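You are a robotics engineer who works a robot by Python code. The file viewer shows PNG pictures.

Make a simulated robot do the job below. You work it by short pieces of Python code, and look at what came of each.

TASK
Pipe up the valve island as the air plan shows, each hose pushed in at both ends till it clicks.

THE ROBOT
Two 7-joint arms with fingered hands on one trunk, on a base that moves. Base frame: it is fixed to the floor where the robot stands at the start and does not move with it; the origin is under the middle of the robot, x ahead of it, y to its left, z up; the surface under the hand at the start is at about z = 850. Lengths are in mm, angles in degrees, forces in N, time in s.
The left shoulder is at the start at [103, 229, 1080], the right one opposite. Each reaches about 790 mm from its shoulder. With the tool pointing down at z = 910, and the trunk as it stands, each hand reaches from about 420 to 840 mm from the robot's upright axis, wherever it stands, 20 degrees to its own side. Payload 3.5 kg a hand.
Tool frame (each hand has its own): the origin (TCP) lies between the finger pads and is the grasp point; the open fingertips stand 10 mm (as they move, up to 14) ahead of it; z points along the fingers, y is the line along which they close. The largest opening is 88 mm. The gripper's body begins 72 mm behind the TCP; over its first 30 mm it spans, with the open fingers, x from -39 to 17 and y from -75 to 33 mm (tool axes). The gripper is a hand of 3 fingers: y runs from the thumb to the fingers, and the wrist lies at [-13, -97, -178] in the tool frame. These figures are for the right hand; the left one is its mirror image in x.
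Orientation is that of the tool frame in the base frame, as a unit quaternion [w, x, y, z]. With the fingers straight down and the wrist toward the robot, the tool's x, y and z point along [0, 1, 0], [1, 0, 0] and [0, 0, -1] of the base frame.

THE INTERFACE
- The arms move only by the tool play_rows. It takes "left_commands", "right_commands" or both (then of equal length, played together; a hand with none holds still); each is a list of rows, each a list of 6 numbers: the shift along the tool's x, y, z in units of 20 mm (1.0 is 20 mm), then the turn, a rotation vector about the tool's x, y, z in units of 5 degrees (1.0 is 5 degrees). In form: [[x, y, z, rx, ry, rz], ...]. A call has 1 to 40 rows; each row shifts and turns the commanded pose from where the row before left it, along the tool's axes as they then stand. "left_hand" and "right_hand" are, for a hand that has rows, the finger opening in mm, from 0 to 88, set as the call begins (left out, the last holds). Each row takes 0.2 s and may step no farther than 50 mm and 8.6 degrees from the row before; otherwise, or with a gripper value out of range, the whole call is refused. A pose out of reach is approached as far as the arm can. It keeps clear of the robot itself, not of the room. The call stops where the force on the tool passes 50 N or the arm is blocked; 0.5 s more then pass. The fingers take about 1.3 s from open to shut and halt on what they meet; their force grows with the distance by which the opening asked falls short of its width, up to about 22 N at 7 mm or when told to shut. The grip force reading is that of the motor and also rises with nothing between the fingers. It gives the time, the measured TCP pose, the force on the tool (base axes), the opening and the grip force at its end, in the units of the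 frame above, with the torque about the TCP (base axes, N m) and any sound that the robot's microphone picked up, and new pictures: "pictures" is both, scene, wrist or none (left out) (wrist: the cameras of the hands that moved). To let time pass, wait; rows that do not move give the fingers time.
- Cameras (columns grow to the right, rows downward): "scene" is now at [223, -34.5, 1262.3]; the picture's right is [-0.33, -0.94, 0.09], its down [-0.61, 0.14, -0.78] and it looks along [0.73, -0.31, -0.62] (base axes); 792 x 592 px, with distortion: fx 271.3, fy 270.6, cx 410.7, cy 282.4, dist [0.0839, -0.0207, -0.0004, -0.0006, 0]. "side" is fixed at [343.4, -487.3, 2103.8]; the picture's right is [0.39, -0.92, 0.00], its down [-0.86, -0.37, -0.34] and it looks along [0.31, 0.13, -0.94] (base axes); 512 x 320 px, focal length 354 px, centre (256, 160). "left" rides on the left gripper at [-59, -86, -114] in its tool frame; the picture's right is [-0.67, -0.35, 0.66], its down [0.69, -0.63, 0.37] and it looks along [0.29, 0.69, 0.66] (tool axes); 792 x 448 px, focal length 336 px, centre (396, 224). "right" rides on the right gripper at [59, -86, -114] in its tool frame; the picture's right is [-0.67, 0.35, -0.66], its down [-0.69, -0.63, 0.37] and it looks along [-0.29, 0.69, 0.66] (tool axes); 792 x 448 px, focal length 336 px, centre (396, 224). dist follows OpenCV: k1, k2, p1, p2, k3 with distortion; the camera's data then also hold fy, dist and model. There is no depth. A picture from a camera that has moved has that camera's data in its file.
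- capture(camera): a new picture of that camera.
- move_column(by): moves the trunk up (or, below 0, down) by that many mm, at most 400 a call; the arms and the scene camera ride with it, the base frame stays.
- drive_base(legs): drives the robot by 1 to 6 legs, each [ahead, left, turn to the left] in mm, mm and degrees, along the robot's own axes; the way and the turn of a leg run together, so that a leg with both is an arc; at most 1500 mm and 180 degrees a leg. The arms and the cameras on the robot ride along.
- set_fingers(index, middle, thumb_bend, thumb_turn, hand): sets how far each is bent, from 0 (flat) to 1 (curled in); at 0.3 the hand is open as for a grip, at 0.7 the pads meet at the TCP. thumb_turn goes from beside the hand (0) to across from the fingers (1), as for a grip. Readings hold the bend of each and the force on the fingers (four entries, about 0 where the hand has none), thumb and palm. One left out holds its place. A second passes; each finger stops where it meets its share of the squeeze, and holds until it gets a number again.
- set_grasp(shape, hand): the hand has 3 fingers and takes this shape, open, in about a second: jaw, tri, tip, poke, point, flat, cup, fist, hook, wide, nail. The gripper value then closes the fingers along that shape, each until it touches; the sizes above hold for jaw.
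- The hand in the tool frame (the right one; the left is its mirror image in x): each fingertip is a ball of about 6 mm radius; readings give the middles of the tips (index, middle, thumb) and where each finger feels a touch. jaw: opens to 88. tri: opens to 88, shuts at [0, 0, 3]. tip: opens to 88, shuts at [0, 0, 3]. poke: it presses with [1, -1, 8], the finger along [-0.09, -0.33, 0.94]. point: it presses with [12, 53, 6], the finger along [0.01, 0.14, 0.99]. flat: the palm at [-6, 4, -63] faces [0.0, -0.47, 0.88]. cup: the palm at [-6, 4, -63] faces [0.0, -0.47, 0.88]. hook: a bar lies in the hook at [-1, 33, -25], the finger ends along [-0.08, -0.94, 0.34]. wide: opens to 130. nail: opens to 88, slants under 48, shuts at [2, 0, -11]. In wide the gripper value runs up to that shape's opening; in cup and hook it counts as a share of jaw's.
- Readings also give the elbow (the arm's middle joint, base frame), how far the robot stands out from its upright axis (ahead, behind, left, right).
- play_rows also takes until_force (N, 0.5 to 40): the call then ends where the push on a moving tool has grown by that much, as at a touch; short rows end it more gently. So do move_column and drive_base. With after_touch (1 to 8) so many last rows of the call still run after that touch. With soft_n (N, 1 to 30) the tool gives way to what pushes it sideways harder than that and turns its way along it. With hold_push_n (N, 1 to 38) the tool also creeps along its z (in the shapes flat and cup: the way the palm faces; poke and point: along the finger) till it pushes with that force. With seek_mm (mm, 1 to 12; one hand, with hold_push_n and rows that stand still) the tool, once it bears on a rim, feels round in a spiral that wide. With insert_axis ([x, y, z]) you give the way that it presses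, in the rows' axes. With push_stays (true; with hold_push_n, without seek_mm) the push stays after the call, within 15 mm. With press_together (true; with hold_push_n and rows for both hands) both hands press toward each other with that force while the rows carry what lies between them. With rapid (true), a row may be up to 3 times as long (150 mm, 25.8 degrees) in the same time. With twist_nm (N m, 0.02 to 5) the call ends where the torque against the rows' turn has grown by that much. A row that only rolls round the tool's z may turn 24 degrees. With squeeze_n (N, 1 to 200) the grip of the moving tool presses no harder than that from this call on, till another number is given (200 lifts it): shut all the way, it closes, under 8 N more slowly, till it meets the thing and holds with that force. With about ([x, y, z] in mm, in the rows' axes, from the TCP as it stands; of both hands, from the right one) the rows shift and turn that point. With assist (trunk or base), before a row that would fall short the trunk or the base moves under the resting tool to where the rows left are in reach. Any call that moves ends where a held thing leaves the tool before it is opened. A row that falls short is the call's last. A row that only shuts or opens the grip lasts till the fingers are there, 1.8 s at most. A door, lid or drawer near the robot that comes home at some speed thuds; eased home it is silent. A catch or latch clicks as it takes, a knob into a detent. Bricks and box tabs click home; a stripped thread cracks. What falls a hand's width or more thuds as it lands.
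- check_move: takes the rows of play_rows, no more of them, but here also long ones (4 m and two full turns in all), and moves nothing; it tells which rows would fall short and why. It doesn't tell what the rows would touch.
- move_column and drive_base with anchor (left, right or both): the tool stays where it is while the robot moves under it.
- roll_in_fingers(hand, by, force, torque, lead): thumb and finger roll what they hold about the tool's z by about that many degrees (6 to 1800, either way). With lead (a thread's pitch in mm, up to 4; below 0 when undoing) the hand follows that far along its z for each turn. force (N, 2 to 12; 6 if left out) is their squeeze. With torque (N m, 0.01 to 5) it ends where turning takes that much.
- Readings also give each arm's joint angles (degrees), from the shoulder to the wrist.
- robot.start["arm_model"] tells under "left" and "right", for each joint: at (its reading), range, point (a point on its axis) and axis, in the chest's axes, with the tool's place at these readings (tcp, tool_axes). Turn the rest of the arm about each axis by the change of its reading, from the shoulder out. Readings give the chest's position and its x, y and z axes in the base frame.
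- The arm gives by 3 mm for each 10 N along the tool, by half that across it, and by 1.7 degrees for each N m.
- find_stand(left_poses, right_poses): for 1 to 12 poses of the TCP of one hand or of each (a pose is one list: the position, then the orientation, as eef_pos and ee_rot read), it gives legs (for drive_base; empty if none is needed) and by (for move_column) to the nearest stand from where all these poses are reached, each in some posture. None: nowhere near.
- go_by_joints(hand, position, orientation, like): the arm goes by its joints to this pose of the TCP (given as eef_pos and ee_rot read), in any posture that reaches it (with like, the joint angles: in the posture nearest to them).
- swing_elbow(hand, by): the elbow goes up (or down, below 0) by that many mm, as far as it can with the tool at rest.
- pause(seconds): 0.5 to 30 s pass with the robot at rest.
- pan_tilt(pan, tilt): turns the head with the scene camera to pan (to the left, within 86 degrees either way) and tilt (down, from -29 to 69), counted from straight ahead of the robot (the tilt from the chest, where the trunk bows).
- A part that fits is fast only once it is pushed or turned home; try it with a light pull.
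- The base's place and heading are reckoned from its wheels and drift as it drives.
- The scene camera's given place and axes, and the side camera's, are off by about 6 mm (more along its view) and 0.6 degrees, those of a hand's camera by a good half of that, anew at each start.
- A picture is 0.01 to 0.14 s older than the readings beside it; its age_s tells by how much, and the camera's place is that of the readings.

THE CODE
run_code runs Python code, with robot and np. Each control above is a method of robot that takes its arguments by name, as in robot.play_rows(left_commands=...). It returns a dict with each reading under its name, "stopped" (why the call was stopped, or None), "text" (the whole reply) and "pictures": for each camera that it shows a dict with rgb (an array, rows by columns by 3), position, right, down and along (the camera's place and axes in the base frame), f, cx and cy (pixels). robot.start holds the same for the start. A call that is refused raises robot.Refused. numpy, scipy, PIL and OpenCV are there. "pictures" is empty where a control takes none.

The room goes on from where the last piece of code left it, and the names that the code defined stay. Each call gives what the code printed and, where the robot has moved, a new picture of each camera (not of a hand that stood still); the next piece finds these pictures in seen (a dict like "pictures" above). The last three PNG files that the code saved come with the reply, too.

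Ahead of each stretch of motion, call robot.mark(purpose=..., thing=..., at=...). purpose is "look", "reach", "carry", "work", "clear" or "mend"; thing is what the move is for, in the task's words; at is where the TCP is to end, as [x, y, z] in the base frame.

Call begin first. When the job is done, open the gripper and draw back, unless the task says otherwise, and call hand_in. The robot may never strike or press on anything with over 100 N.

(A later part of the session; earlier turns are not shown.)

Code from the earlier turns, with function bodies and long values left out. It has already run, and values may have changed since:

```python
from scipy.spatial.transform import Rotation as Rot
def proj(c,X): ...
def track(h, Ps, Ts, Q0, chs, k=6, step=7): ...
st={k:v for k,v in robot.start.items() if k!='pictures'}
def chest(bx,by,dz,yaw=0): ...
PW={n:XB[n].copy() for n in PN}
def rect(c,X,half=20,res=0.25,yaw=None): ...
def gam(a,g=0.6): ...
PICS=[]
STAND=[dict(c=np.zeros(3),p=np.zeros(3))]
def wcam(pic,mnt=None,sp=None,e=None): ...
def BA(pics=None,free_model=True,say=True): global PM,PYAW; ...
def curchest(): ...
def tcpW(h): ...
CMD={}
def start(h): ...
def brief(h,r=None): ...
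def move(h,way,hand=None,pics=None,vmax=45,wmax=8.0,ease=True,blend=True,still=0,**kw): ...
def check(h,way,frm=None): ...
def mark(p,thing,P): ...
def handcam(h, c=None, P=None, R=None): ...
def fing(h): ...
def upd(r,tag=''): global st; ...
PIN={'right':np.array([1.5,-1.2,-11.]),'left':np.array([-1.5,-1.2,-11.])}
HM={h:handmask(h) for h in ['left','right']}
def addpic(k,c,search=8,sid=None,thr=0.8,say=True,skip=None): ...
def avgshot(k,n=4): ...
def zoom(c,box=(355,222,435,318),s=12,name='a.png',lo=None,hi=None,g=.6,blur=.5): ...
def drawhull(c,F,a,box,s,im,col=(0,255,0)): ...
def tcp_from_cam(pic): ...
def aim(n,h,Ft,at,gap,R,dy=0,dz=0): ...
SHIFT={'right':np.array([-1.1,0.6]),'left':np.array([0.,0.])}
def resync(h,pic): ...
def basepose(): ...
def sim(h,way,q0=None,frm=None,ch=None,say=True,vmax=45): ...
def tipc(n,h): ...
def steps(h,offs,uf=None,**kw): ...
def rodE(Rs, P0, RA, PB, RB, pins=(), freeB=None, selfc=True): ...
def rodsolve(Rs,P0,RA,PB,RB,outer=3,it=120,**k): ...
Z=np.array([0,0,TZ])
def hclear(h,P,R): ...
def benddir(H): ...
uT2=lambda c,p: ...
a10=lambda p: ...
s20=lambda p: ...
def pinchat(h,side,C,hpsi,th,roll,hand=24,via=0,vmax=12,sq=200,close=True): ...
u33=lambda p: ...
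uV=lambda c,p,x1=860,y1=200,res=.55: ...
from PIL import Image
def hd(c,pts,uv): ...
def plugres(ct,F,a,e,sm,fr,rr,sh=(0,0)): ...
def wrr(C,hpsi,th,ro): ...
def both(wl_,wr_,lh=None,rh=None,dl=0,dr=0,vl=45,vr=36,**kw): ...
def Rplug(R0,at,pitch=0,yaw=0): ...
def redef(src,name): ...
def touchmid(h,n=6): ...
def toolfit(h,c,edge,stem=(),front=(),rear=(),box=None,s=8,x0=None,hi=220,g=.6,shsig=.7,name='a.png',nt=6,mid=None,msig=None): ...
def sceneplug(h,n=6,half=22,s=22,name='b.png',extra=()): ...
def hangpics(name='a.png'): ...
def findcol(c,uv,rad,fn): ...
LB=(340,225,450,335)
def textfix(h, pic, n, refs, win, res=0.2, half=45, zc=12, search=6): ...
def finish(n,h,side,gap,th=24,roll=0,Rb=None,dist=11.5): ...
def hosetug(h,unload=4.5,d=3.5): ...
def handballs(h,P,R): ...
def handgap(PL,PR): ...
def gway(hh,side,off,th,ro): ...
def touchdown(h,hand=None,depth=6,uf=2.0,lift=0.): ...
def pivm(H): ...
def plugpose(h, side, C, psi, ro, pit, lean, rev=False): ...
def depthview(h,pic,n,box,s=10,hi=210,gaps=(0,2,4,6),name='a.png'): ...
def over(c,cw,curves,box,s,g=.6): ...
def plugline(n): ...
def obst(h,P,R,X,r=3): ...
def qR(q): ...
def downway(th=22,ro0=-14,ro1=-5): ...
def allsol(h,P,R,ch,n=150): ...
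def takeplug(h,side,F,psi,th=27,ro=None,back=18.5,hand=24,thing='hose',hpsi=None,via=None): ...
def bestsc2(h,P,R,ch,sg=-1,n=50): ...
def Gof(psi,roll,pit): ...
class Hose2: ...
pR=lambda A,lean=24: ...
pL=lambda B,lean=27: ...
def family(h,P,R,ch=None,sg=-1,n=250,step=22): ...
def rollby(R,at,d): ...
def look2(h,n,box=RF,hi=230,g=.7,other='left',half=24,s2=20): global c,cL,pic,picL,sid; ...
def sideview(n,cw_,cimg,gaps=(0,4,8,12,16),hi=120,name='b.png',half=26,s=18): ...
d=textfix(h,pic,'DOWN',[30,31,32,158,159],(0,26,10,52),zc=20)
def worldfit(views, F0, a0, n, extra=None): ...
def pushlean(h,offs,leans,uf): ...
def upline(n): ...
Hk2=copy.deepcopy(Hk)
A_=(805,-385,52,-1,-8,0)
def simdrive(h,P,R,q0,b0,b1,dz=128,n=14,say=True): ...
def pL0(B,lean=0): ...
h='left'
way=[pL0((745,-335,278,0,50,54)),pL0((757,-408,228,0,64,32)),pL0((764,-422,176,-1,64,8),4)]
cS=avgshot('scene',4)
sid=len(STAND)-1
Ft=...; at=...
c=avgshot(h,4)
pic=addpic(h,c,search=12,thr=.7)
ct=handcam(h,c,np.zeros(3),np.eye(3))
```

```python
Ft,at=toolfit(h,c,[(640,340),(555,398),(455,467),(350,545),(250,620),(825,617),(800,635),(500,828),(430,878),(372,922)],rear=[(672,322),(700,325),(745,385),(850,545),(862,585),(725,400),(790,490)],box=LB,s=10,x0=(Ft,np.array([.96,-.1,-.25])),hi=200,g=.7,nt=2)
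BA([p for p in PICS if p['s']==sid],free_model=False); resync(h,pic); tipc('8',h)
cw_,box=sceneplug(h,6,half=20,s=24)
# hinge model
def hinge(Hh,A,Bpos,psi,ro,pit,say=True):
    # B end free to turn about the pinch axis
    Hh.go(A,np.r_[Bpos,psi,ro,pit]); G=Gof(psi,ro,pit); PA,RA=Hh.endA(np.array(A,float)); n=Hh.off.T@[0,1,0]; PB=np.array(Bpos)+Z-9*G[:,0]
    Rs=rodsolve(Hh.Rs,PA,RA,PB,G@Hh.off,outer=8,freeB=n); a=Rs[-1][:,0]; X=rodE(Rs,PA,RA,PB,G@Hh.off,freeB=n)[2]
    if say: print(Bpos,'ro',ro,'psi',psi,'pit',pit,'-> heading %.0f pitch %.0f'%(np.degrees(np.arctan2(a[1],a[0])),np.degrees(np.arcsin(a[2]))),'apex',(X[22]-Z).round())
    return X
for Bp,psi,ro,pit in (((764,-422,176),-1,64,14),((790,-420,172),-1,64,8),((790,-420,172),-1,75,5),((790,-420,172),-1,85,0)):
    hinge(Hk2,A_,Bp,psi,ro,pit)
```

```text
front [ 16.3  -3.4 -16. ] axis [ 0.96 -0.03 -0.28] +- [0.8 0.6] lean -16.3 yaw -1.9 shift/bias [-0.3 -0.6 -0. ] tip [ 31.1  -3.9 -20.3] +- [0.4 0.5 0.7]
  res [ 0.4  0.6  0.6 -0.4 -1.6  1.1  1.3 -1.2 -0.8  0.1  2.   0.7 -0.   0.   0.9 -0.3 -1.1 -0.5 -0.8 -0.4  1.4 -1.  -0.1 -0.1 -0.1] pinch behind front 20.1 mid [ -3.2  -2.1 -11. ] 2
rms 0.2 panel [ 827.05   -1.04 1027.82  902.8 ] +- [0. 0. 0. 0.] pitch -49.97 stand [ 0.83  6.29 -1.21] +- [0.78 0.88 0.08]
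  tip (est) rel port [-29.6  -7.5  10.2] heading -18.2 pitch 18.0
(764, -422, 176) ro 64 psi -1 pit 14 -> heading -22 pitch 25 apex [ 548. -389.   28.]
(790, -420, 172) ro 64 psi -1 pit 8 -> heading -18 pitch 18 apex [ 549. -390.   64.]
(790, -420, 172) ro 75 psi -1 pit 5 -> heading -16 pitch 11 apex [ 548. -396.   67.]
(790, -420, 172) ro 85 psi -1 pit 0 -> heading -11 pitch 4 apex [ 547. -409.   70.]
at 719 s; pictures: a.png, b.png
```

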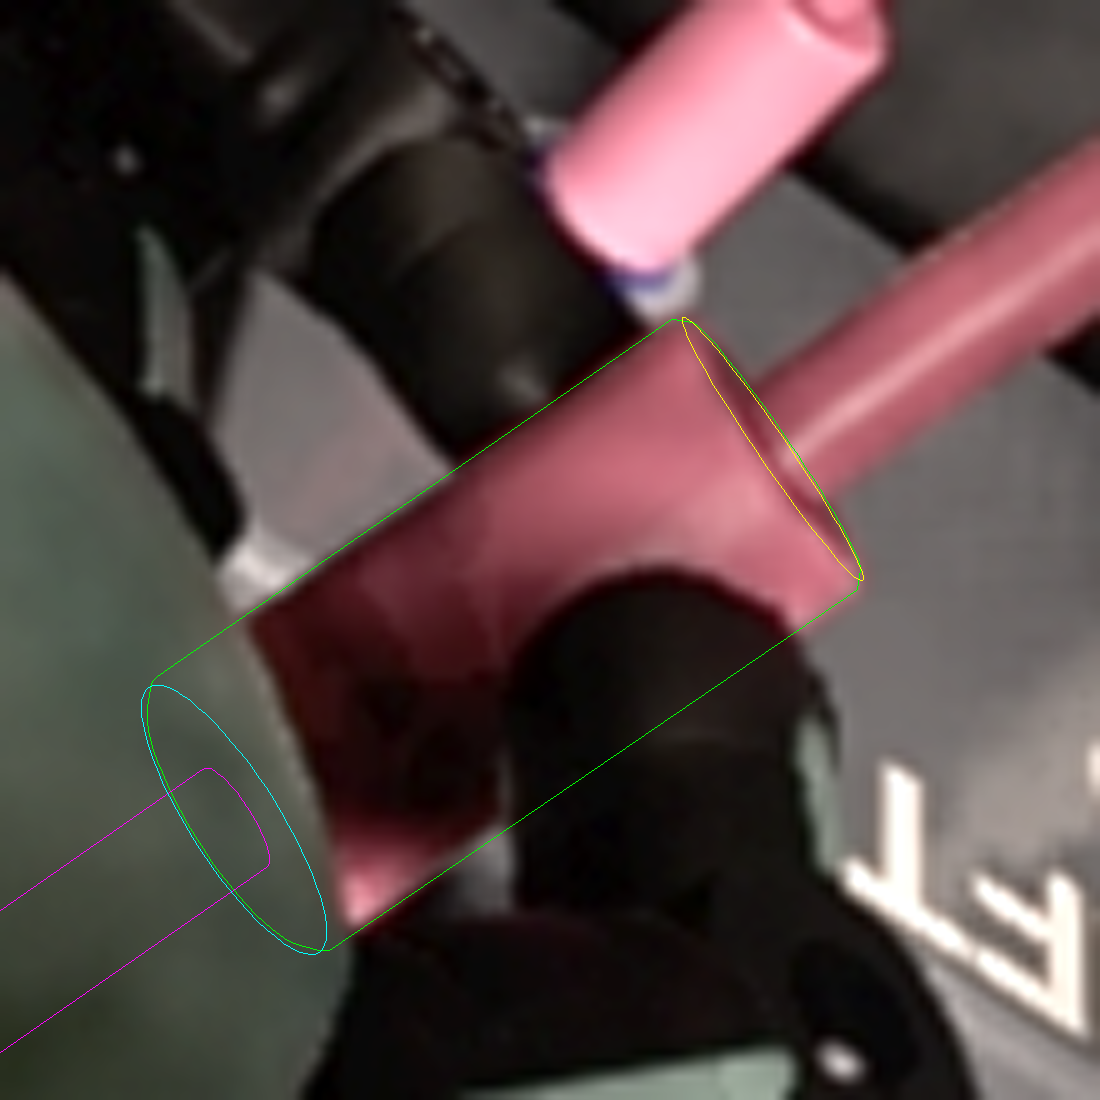

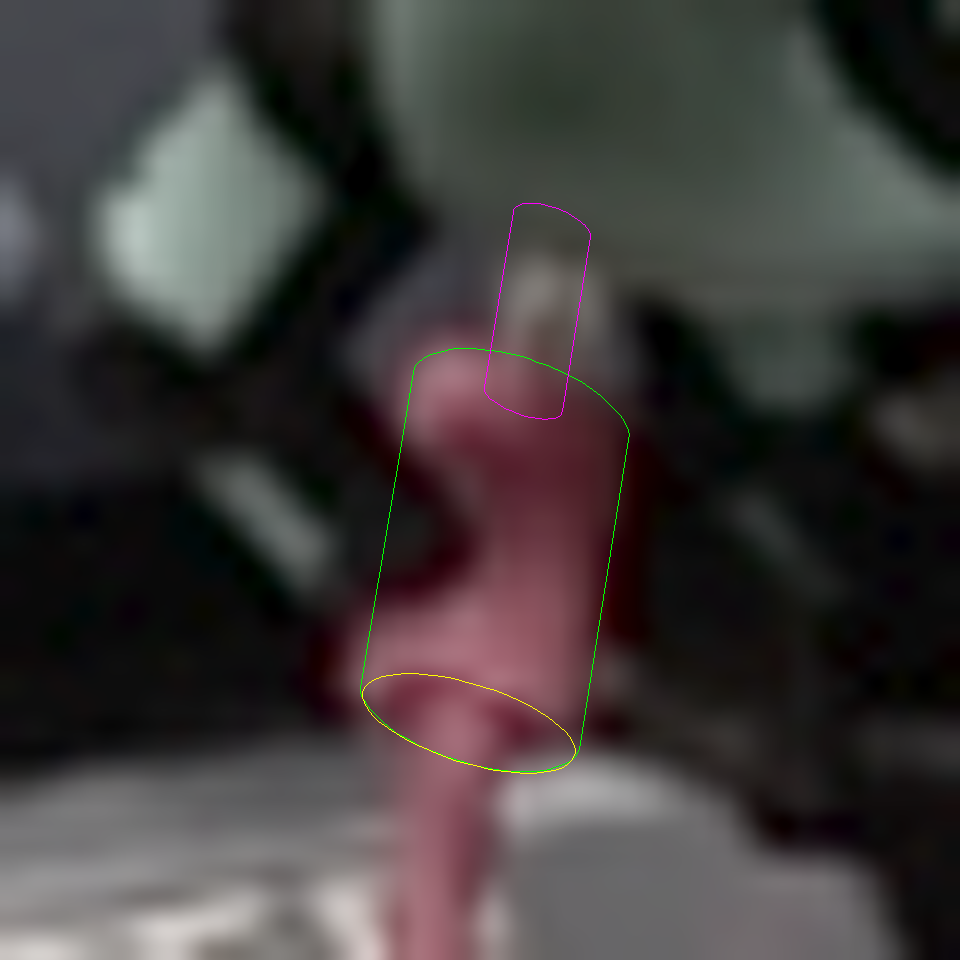

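```python
P,R=start(h)
def rollnow(R,at):
    a=R@at; y=R[:,1]-a*(a@R[:,1]); l=np.cross([0,0,1.],a); l/=np.linalg.norm(l); u=np.cross(a,l); s_=np.sign(y@l) if abs(y@l)>.02 else 1
    return np.degrees(np.arctan2(s_*y@u,s_*y@l))
print('roll now',rollnow(R,at))
for yaw,pit in ((-14,4),(-10,4)):
  for dr in (0,6,12,18):
    R3=rollby(Rplug(R,at,pit,yaw),at,dr); w=aim('8',h,Ft,at,6,R3); w2=aim('8',h,Ft,at,-5,R3)
    q,o=sim(h,[w,w2],say=False)
    print(yaw,pit,dr,'roll %.0f'%rollnow(R3,at),hclear(h,*w),hclear(h,*w2),q.round(),np.round(o[-1]))
```

```text
roll now 67.84590873700478
-14 4 0 roll 67 [36. 57. 14. 20. 23. 28. 21. 34.] [44. 64. 11. 14. 15. 17. 10. 25.] [  92.   28.  -89.   22.  126. -127.  -18.] [ 2. 10.]
-14 4 6 roll 73 [24. 50. 19. 23. 22. 27. 21. 32.] [32. 60. 16. 17. 15. 16. 10. 22.] [  91.   21.  -77.   12.  109. -130.  -20.] [-8. 11.]
-14 4 12 roll 79 [14. 45. 25. 26. 22. 26. 22. 31.] [23. 56. 22. 20. 14. 15. 11. 20.] [  91.   17.  -79.    7.  104. -129.  -21.] [-102.   14.]
-14 4 18 roll 85 [ 7. 43. 30. 27. 21. 25. 23. 31.] [18. 54. 27. 22. 13. 14. 12. 20.] [  93.   23. -102.   24.  126. -132.   -8.] [-109.    9.]
-10 4 0 roll 66 [38. 61. 13. 18. 21. 26. 20. 28.] [45. 63. 10. 13. 14. 16.  9. 19.] [  92.   20.  -78.    5.  115. -128.  -23.] [-103.   10.]
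-10 4 6 roll 72 [27. 55. 18. 21. 21. 25. 21. 24.] [36. 65. 15. 16. 14. 14. 10. 14.] [  93.   26.  -93.   22.  128. -131.  -10.] [-108.   16.]
-10 4 12 roll 78 [19. 51. 23. 24. 20. 24. 21. 21.] [29. 62. 21. 19. 13. 13. 10. 11.] [  90.   18.  -76.    8.  105. -133.  -15.] [-111.   16.]
-10 4 18 roll 84 [14. 50. 29. 26. 19. 23. 22. 21.] [25. 61. 26. 21. 12. 12. 11. 10.] [  87.   18.  -59.   14.   88. -139.   -8.] [-111.   11.]
at 719 s; pictures: none, as the robot has not moved
```

```python
bx,by,byaw=basepose(); print(curchest()[0],chest(bx,by,128,byaw)[0])
R3=rollby(Rplug(R,at,4,-13),at,7); w=aim('8',h,Ft,at,6,R3); w2=aim('8',h,Ft,at,-5,R3)
Rf=R3@Rot.from_euler('y',12,degrees=True).as_matrix(); wf=(PW['8']+[-17,0,0]-Rf@PIN[h],Rf); print(Rf[0,2]>R3[0,2],hclear(h,*w),hclear(h,*w2),hclear(h,*wf))
for dz in (128,90,50,10):
    ch=chest(bx,by,dz,byaw); print(dz); q0=np.array(st['left_joint angles'])[None]
    for d_ in np.linspace(128,dz,5): QQ,S=track(h,[P],[R],q0,chest(bx,by,d_,byaw)); q0=QQ[:,-1]
    sim(h,[w,w2,wf],q0=q0[0],ch=ch)
    family(h,*w2,ch=ch,n=80,step=30)
```

```text
[ 136.5  -548.96 1191.7 ] [ 138.88 -550.79 1192.09]
True [23. 50. 20. 23. 22. 26. 21. 30.] [32. 61. 17. 17. 14. 16. 10. 19.] [26. 51. 28. 27. 22. 13.  5. 43.]
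128
0 q [  92   31  -93   33  128 -132   -5] minscore 13 lim 13 arm 35 hand 15 body 238
1 q [  91   22  -82   14  114 -131  -17] minscore -6 lim -6 arm 19 hand 10 body 222
2 q [  93   34  -92   41  117 -122  -15] minscore 12 lim 12 arm 34 hand 5 body 237
    [  96   19 -135   12  161 -121  -24] arm 27 hand 10 lim -8 body 219 elbow [ 550. -450. 1186.]
    [  93   21 -104   13  133 -126  -20] arm 23 hand 10 lim -7 body 221 elbow [ 551. -447. 1186.]
    [  90   21  -70   13  104 -133  -17] arm 16 hand 10 lim -7 body 221 elbow [ 551. -447. 1183.]
    [  87   16  -11   10   44 -135  -22] arm 4 hand 10 lim -10 body 218 elbow [ 549. -452. 1186.]
    [  87   12   31   12   -1 -133  -27] arm 0 hand 10 lim -8 body 219 elbow [ 549. -451. 1181.]
    [  92    9   90   13  -66 -123  -35] arm 8 hand 10 lim -7 body 217 elbow [ 548. -455. 1182.]
    [  96   11  137   12 -114 -117  -35] arm 20 hand 10 lim -8 body 218 elbow [ 549. -453. 1185.]
90
0 q [ 100   39  -96   46  138 -138    4] minscore 26 lim 26 arm 41 hand 15 body 246
1 q [  98   36  -89   39  133 -141    2] minscore 19 lim 19 arm 34 hand 10 body 242
2 q [ 100   41  -92   52  124 -130   -7] minscore 26 lim 26 arm 39 hand 5 body 245
    [ 112   30 -140   39  161 -114  -19] arm 48 hand 10 lim 3 body 211 elbow [ 568. -427. 1229.]
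    [  96   36  -83   39  130 -146    5] arm 31 hand 10 lim 18 body 244 elbow [ 582. -388. 1175.]
    [  84    6   36   38    4 -154  -26] arm -35 hand 10 lim 10 body 208 elbow [ 548. -476. 1096.]
    [ 110    3  131   39 -115 -105  -51] arm 22 hand 10 lim 16 body 166 elbow [ 535. -515. 1193.]
50
0 q [ 109   45  -99   55  146 -143   11] minscore 18 lim 18 arm 40 hand 15 body 248
1 q [ 108   43  -98   49  145 -144    7] minscore 19 lim 19 arm 40 hand 10 body 244
2 q [ 110   47  -97   59  132 -134   -3] minscore 25 lim 25 arm 40 hand 5 body 245
    [ 122   35 -139   49  161 -116  -15] arm 50 hand 10 lim 3 body 199 elbow [ 574. -415. 1229.]
    [ 112   42 -109   49  147 -135    1] arm 43 hand 10 lim 17 body 234 elbow [ 589. -381. 1197.]
    [  93   -1   57   49  -28 -146  -44] arm -43 hand 10 lim 18 body 192 elbow [ 547. -518. 1071.]
    [ 121    2  134   49 -120 -103  -56] arm 20 hand 10 lim 13 body 125 elbow [ 532. -536. 1186.]
10
0 q [ 122   49 -110   60  155 -142   10] minscore 9 lim 9 arm 40 hand 15 body 232
1 q [ 119   48 -104   55  154 -147   11] minscore 10 lim 10 arm 41 hand 10 body 234
2 q [ 119   51 -101   64  140 -138    1] minscore 17 lim 17 arm 39 hand 5 body 240
    [ 131   41 -136   55  161 -123  -10] arm 46 hand 10 lim 3 body 193 elbow [ 579. -400. 1214.]
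    [ 118   48 -102   55  154 -150   13] arm 40 hand 10 lim 10 body 237 elbow [ 600. -364. 1170.]
    [  97    0   52   55  -15 -161  -38] arm -34 hand 10 lim 3 body 183 elbow [ 562. -525. 1033.]
    [ 116   -5   98   55  -83 -120  -63] arm -23 hand 10 lim 18 body 119 elbow [ 536. -562. 1105.]
    [ 133    5  144   54 -132 -102  -55] arm 23 hand 10 lim 3 body 94 elbow [ 532. -538. 1188.]
at 719 s; pictures: none, as the robot has not moved
```

```python
R3=rollby(Rplug(R,at,4,-13),at,7); w=aim('8',h,Ft,at,7,R3)
mark('carry','pink hose',w[0])
r=upd(robot.move_column(by=-48,anchor='left')); CMD.clear(); brief(h,r); fing(h); brief('right')
c=avgshot(h,2); pic=addpic(h,c,search=12,thr=.7); BA([p for p in PICS if p['s']==sid][-10:],free_model=False); resync(h,pic); tipc('8',h)
sim(h,[w]); print(check(h,[w,aim('8',h,Ft,at,-6,R3)]))
r=move(h,[w],vmax=9,wmax=4,still=4); fing(h)
c=avgshot(h,4); pic=addpic(h,c,search=12,thr=.7)
ct=handcam(h,c,np.zeros(3),np.eye(3)); Image.fromarray(drawhull(ct,Ft,at,LB,10,zoom(c,LB,10,None,hi=200,g=.7))).save('a.png')
```

```text
left t=721.0 P=[ 766.6 -415.  1022.5] F=[-0.3 -1.  -0.5] M=[0.03 0.   0.01] w=8.3 g=9.8 q=[  89   53  -67   78  124 -145   21] el=[ 577. -291. 1166.]
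   left_touch : [[-2.3, 5.0, -10.1], None, [-1.2, -7.7, -11.4]]
  tips [[-2.5, 8.0, -11.3], [6.2, -0.9, -49.4], [-1.2, -12.9, -12.2]] ff [8.0, 0.1, 0.0, 0.0, 7.6, 0.0] touch [[-2.3, 5.0, -10.1], None, [-1.2, -7.7, -11.4]]
right t=721.0 P=[  472.7 -1070.5  1186.8] F=[ 0.4 -0.4 -0.7] M=[-0.02  0.04 -0.01] w=23.0 g=0.0 q=[ 56 107 -26  97 157 -78 -69] el=[   80. -1077.  1244.]
left 4 ports; offset [-0.  -1.5  1.9] spread [0.  1.2 0.3] ncc 0.85 {'OUT': ([-2.4, 2.0], 0.85, 0.57), 'SUCK': ([-1.6, 1.9], 0.91, 1.0), 'BLOW': ([-1.3, 1.9], 0.92, 1.0), 'SHUT': ([-0.3, 1.5], 0.93, 1.0)}
rms 0.19 panel [ 827.05   -1.04 1027.82  902.8 ] +- [0. 0. 0. 0.] pitch -49.97 stand [ 0.67  6.06 -1.21] +- [0.68 0.79 0.07]
  tip (est) rel port [-29.7  -7.8  12.1] heading -18.3 pitch 18.2
0 q [ 100   39  -92   45  137 -142    5] minscore 22 lim 22 arm 35 hand 15 body 245
('every row is in reach', 3)
left t=723.0 P=[ 784.9 -409.3 1020.3] F=[-0.1 -0.2 -1.4] M=[-0.01 -0.02  0.01] w=7.8 g=10.1 q=[  98   40  -87   48  138 -147   11] el=[ 580. -368. 1181.] err=[ 0.3 -2.   0.6] 0.2deg
   left_mean force : [0.04, 0.28, -0.59]
   left_touch : [[-2.3, 4.5, -8.2], None, [-2.5, -8.1, -9.2]]
   right_mean force : [0.03, -0.03, -0.14]
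   left joints allow a turn about the tool's z of : [10.0, -140.0]
  tips [[-3.2, 8.1, -9.9], [6.9, -1.0, -50.3], [-2.4, -12.1, -11.8]] ff [8.6, 0.0, 0.1, 0.1, 8.1, 0.0] touch [[-2.3, 4.5, -8.2], None, [-2.5, -8.1, -9.2]]
left 2 ports; offset [-0.  -2.2  2. ] spread [0.  1.6 0.9] ncc 0.78 {'5': ([-0.6, 1.2], 0.94, 0.94), 'BLOW': ([-3.8, 2.9], 0.78, 1.0)}
at 724 s; pictures: scene, right, left, side, a.png
```

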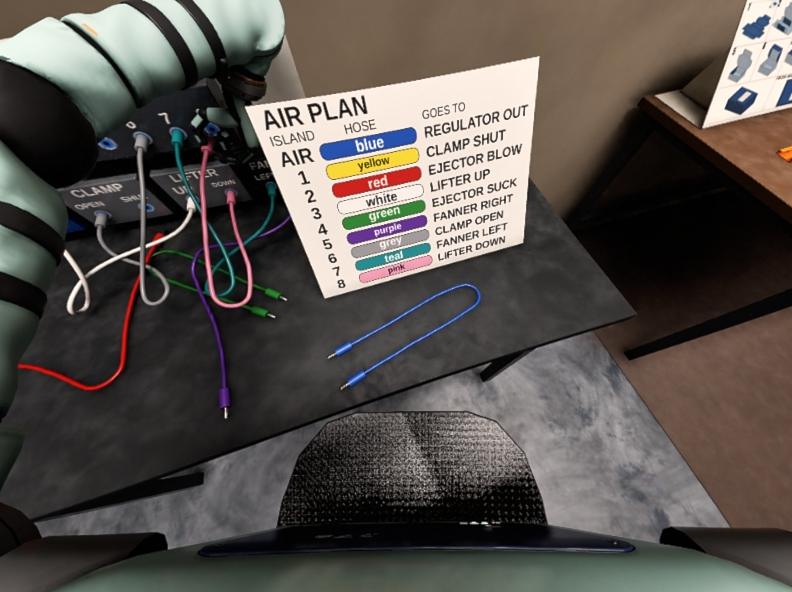

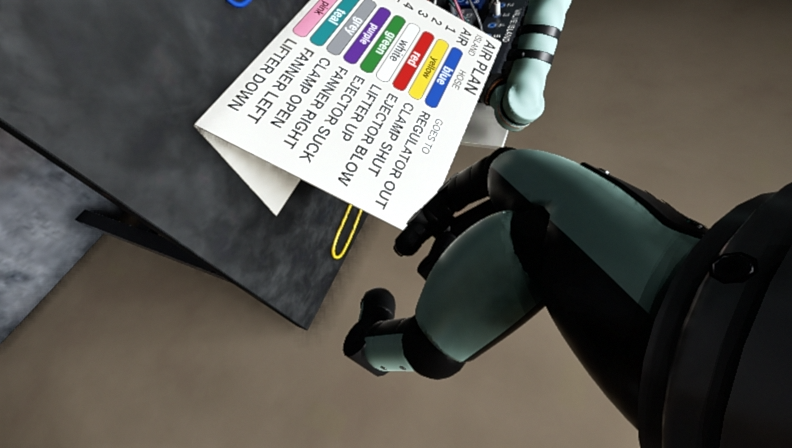

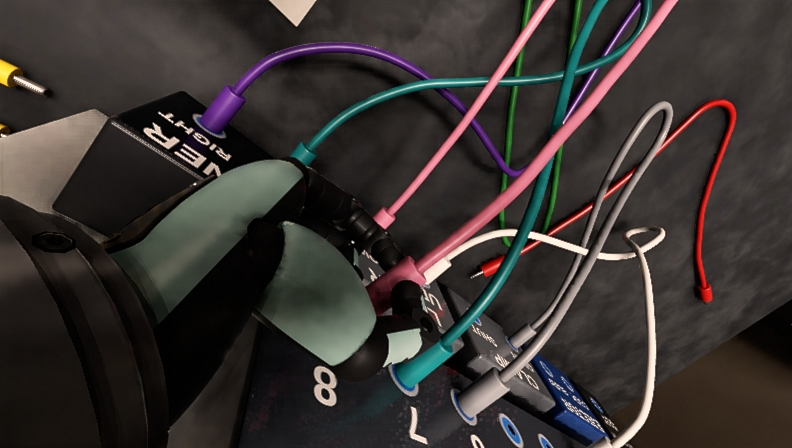

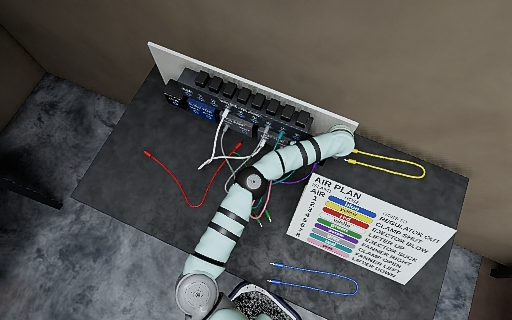

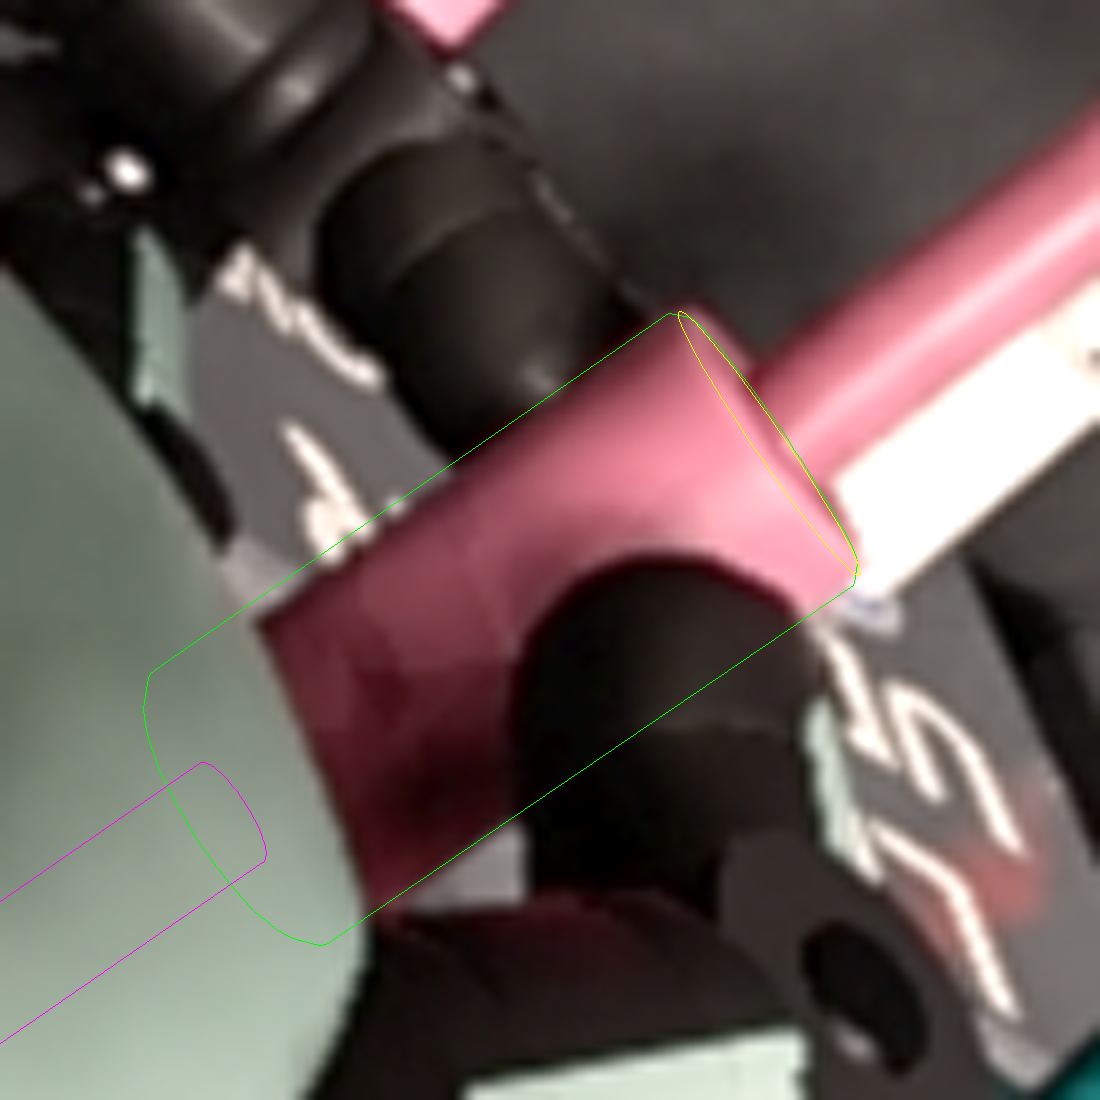

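```python
c=avgshot(h,4); pic=addpic(h,c,search=12,thr=.7)
d=textfix(h,pic,'8',[45,46,142,158,159],(-12,12,13,38),zc=20); print(d)
BA([p for p in PICS if p['s']==sid][-10:],free_model=False); print(tcp_from_cam(pic)[0],start(h)[0],tcpW(h)[0]); resync(h,pic)
Ft,at=toolfit(h,c,[(640,335),(555,400),(455,472),(350,553),(258,622),(830,598),(808,613),(520,822),(450,870),(400,905)],rear=[(672,310),(705,308),(755,368),(845,520),(858,565),(725,385),(790,475)],box=LB,s=10,x0=(Ft,at),hi=200,g=.7,nt=1)
tipc('8',h); cw_,box=sceneplug(h,6,half=20,s=24)
```

```text
left 2 ports; offset [-0.  -2.2  2.1] spread [0.  1.6 0.9] ncc 0.77 {'5': ([-0.6, 1.2], 0.93, 0.94), 'BLOW': ([-3.8, 3.0], 0.77, 1.0)}
Traceback (most recent call last):
  File "code487", line 2, in <module>
    d=textfix(h,pic,'8',[45,46,142,158,159],(-12,12,13,38),zc=20); print(d)
  File "code374", line 9, in textfix
    C=cv2.matchTemplate(B,T,cv2.TM_CCOEFF_NORMED,mask=V); a,b=np.unravel_index(np.nanargmax(C),C.shape); out.append(((m-b)*res,(a-m)*res,C[a,b]))
                                                                               ~~~~~~~~~~~~^^^
ValueError: All-NaN slice encountered
at 724 s; pictures: none, as the robot has not moved
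```

```python
ims=[gam(rect(wcam(p),PW['8']+[0,0,20],45,.2),.7) for p in (pic,PICS[45],PICS[142],PICS[158])]
Image.fromarray(np.hstack(ims)).save('c.png'); print(HM['left'].shape,HM['left'].dtype,HM['left'][385,325],HM['right'][385,467])
Ft,at=toolfit(h,c,[(640,335),(555,400),(455,472),(350,553),(258,622),(830,598),(808,613),(520,822),(450,870),(400,905)],rear=[(672,310),(705,308),(755,368),(845,520),(858,565),(725,385),(790,475)],box=LB,s=10,x0=(Ft,at),hi=200,g=.7,nt=1)
BA([p for p in PICS if p['s']==sid][-10:],free_model=False); print(tcp_from_cam(pic)[0],start(h)[0],tcpW(h)[0]); resync(h,pic)
tipc('8',h); cw_,box=sceneplug(h,6,half=20,s=24)
```

```text
(448, 792) uint8 0 0
front [ 16.6  -2.6 -13.7] axis [ 0.97 -0.04 -0.24] +- [0.8 0.6] lean -14.2 yaw -2.4 shift/bias [ 0.   0.  -0.2] tip [ 31.6  -3.3 -17.5] +- [0.4 0.6 0.8]
  res [ 0.3 -0.1  0.2 -0.5 -0.7  0.5  0.3  0.3 -0.2 -0.5  2.3  1.8  1.1 -1.6  1.2 -0.7 -0.9  0.1  0.1  0.1  0.1  0.3  0.1  0.  -0.3] pinch behind front 19.7 mid [-2.4 -1.8 -8.7] 1
rms 0.21 panel [ 827.05   -1.04 1027.82  902.8 ] +- [0. 0. 0. 0.] pitch -49.97 stand [ 0.7   5.68 -1.19] +- [0.56 0.72 0.07]
[ 785.58 -406.53 1018.92] [ 784.56 -407.32 1019.71] [ 784.88 -409.51 1020.3 ]
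  tip (est) rel port [-6.   2.6 -1.8] heading -10.7 pitch 3.8
at 724 s; pictures: c.png, a.png, b.png
```

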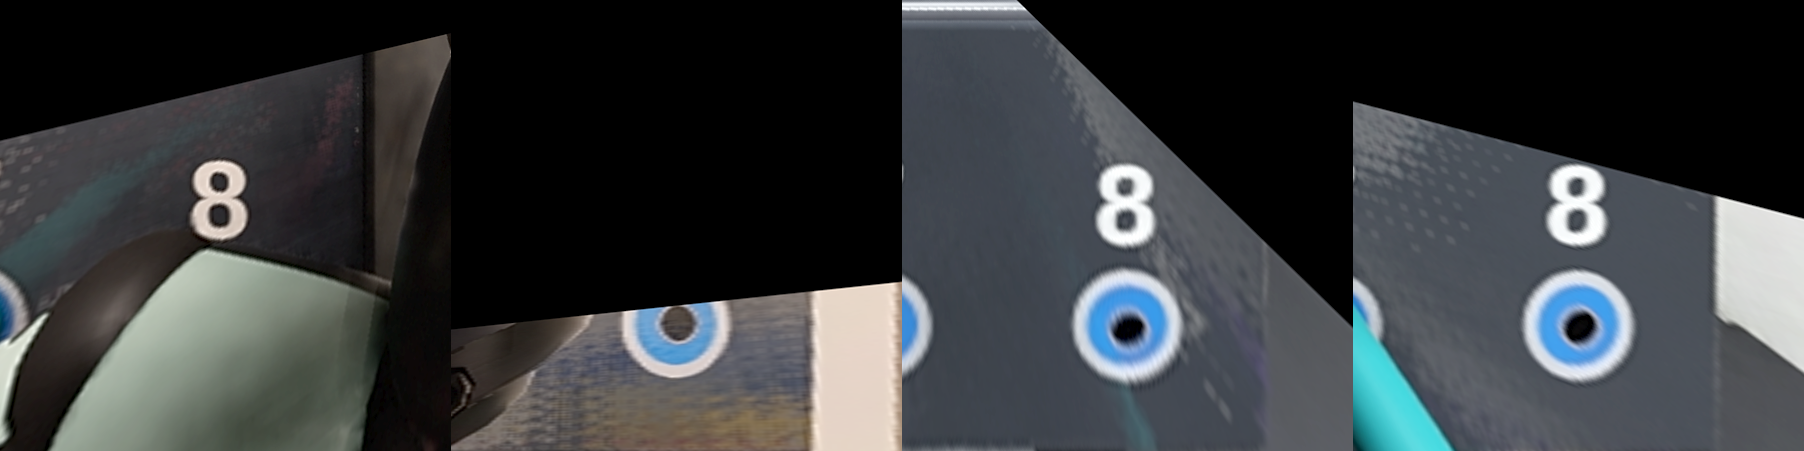

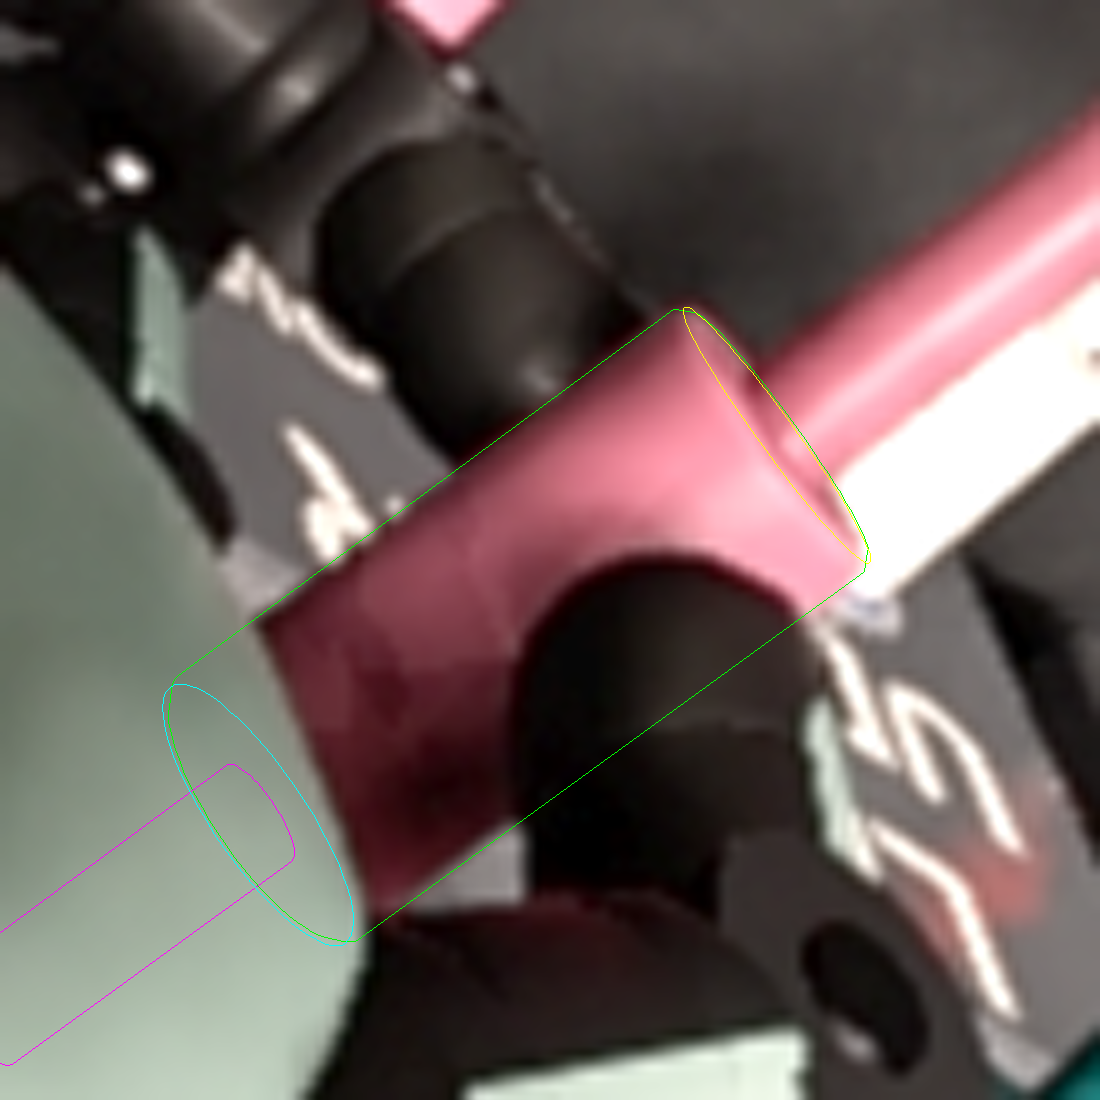

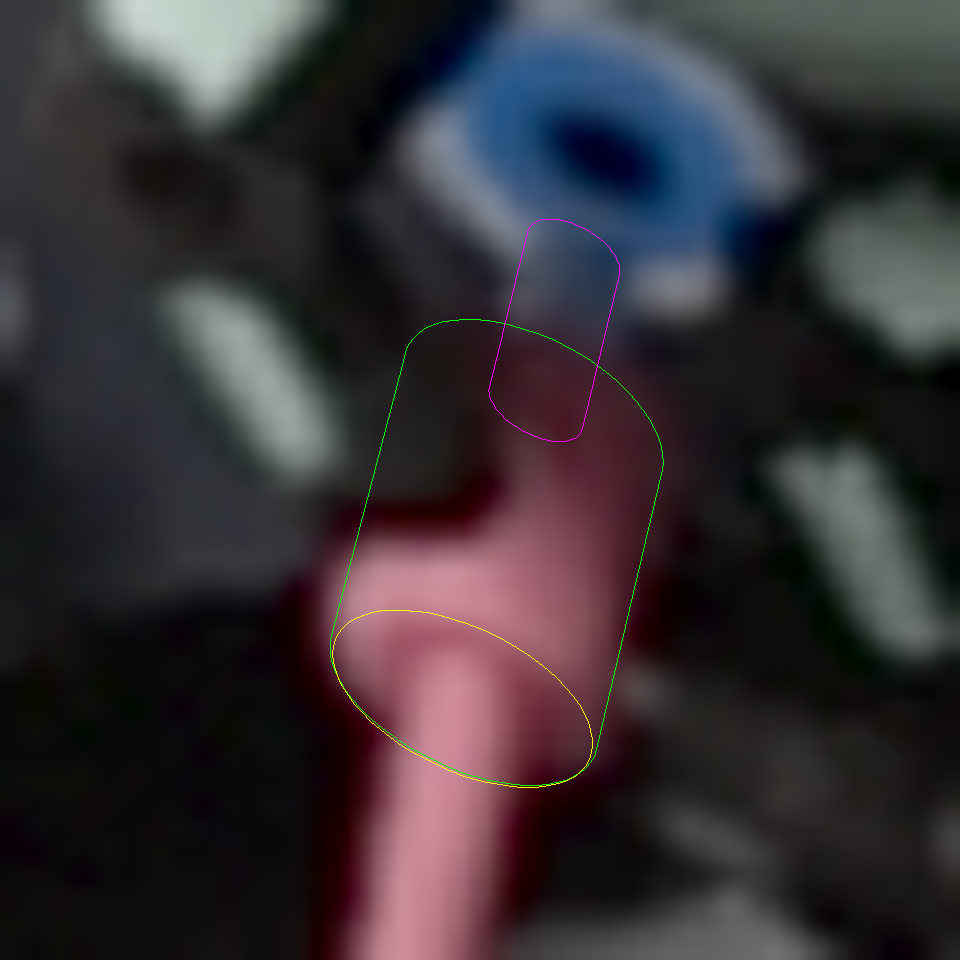

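```python
d=textfix(h,pic,'8',[142,152,158,159],(-12,12,14,35),zc=20); print(d)
BA([p for p in PICS if p['s']==sid][-10:],free_model=False); print(tcp_from_cam(pic)[0],start(h)[0],tcpW(h)[0]); resync(h,pic); tipc('8',h)
pS=PICS[-1]; print(pS['k'],list(pS['obs']))
P,R=tcp_from_cam(pic)
Fw,aw=worldfit([(wcam(pic),LB,10,[(640,335),(555,400),(455,472),(350,553),(258,622),(830,598),(808,613),(520,822),(450,870),(400,905)],[(672,310),(705,308),(755,368),(845,520),(858,565),(725,385),(790,475)],SHIFT['left'],.6),
 (wcam(pS),box,24,[(335,560),(612,680),(655,500)],[(325,630),(400,605),(500,640),(585,735),(480,770)],(-.5,-.5),.3)],P+R@Ft,R@at,'8')
```

```text
[[-0.6, 0.0, 0.98], [-5.2, -2.4, 0.0], [-0.6, 0.2, 0.96], [-0.6, 0.0, 0.98]]
[-0.6   0.    0.98]
rms 0.21 panel [ 827.05   -1.04 1027.82  902.8 ] +- [0. 0. 0. 0.] pitch -49.97 stand [ 0.55  5.58 -1.2 ] +- [0.51 0.7  0.06]
[ 785.29 -407.31 1019.23] [ 785.18 -407.33 1019.4 ] [ 784.76 -409.7  1020.3 ]
  tip (est) rel port [-6.1  2.1 -1.7] heading -10.7 pitch 3.8
scene []
tip rel [-6.2  2.1 -1.1] +- [0.5 0.8 1. ] heading -10.8 pitch 4.0 [ 0.2  0.1 -0.3 -0.3 -0.5  0.3]
[ 0.   0.  -0.1 -0.1  0.2  0.4 -0.1  0.2 -0.5 -0.7  0.4  0.2  0.3 -0.2 -0.5  2.2  1.8  1.1 -1.5  1.1 -0.6 -0.8  0.3  0.2 -0.5  0.3  0.   0.1  0.4 -0.2 -0.5
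 -0.2 -0.3  0.5 -0.1  0.5]
at 724 s; pictures: none, as the robot has not moved
```

```python
pp=(proj(wcam(pS),PW['8'])[0]+.5-box[:2])*24; print(pp); off=(pp-np.array([603,152]))/24; print(off)
Fw,aw=worldfit([(wcam(pic),LB,10,[(640,335),(555,400),(455,472),(350,553),(258,622),(830,598),(808,613),(520,822),(450,870),(400,905)],[(672,310),(705,308),(755,368),(845,520),(858,565),(725,385),(790,475)],SHIFT['left'],.6),
 (wcam(pS),box,24,[(335,560),(612,680),(655,500)],[(325,630),(400,605),(500,640),(585,735),(480,770)],np.array([-.5,-.5])+off,.25)],P+R@Ft,R@at,'8')
print(hclear(h,P+[12,-8,1],R))
```

```text
[595.31 169.87]
[-0.32  0.74]
tip rel [-5.7  3.2 -2.4] +- [0.5 0.8 1. ] heading -10.8 pitch 4.0 [ 0.3  0.3 -0.1 -0.6  0.2  0.2]
[ 0.   0.   0.   0.1 -0.1  0.4 -0.   0.3 -0.4 -0.7  0.4  0.2  0.3 -0.2 -0.5  2.4  1.9  1.2 -1.4  1.2 -0.6 -0.8  0.6  0.5 -0.1  0.5 -0.1  0.   0.6 -0.3 -0.6
 -0.3 -0.2  0.9 -0.1  0.5]
[31. 61. 24. 24. 20. 16.  9. 18.]
at 724 s; pictures: none, as the robot has not moved
```

```python
P,R=start(h); mark('work','pink hose',P+[24,-9,4])
r=steps(h,[(1.5,-1.6,1.2),(3,-2.6,2.),(5,-2.6,2.),(7,-2.7,2.),(8.5,-3.,2.1),(10,-3.6,2.3)],uf=3.5); print(r['stopped'])
c=avgshot(h,3); pic=addpic(h,c,search=12,thr=.7); d=textfix(h,pic,'8',[142,158,159],(-12,12,14,35),zc=20)
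BA([p for p in PICS if p['s']==sid][-10:],free_model=False); resync(h,pic); tipc('8',h)
ct=handcam(h,c,np.zeros(3),np.eye(3)); Image.fromarray(drawhull(ct,Ft,at,LB,10,zoom(c,LB,10,None,hi=200,g=.7))).save('a.png'); cw_,box=sceneplug(h,4,half=20,s=24)
```

```text
left t=725.6 P=[ 795.2 -412.6 1021.4] F=[-2.2  0.1  0.7] M=[ 0.   -0.05 -0.01] w=6.5 g=15.0 q=[  98   37  -85   40  134 -147    6] el=[ 577. -384. 1174.] err=[ 0.1 -1.  -0.4] 0.2deg
  STOPPED: stopped in row 6 (left hand): the force on the tool changed by as much as was asked; the commanded pose now lies on the row's line, as far along as the tool got
   left_touch : [[-3.1, 5.1, -8.5], None, [-1.9, -8.0, -9.5]]
   left joints allow a turn about the tool's z of : [10.0, -150.0]
   stopped in row 6 (left hand) : the force on the tool changed by as much as was asked; the commanded pose now lies on the row's line, as far along as the tool got
  tips [[-3.2, 8.1, -9.9], [7.0, -0.8, -48.6], [-2.4, -12.1, -11.8]] ff [13.3, 0.0, 0.0, 0.1, 13.8, 0.0] touch [[-3.1, 5.1, -8.5], None, [-1.9, -8.0, -9.5]]
stopped in row 6 (left hand): the force on the tool changed by as much as was asked; the commanded pose now lies on the row's line, as far along as the tool got
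left 2 ports; offset [-0.1 -2.8 -0.4] spread [0.  0.4 0. ] ncc 0.91 {'4': ([-3.2, -0.4], 0.91, 0.67), '5': ([-2.4, -0.4], 0.93, 1.0)}
[[0.8, -1.0, 0.94], [1.0, -1.0, 0.93], [1.0, -1.0, 0.95]]
rms 0.19 panel [ 827.05   -1.04 1027.82  902.8 ] +- [0. 0. 0. 0.] pitch -49.97 stand [ 0.69  4.56 -1.12] +- [0.49 0.79 0.07]
  tip (est) rel port [ 4.3 -0.9 -0.4] heading -10.6 pitch 4.0
at 726 s; pictures: scene, left, side, a.png, b.png
```

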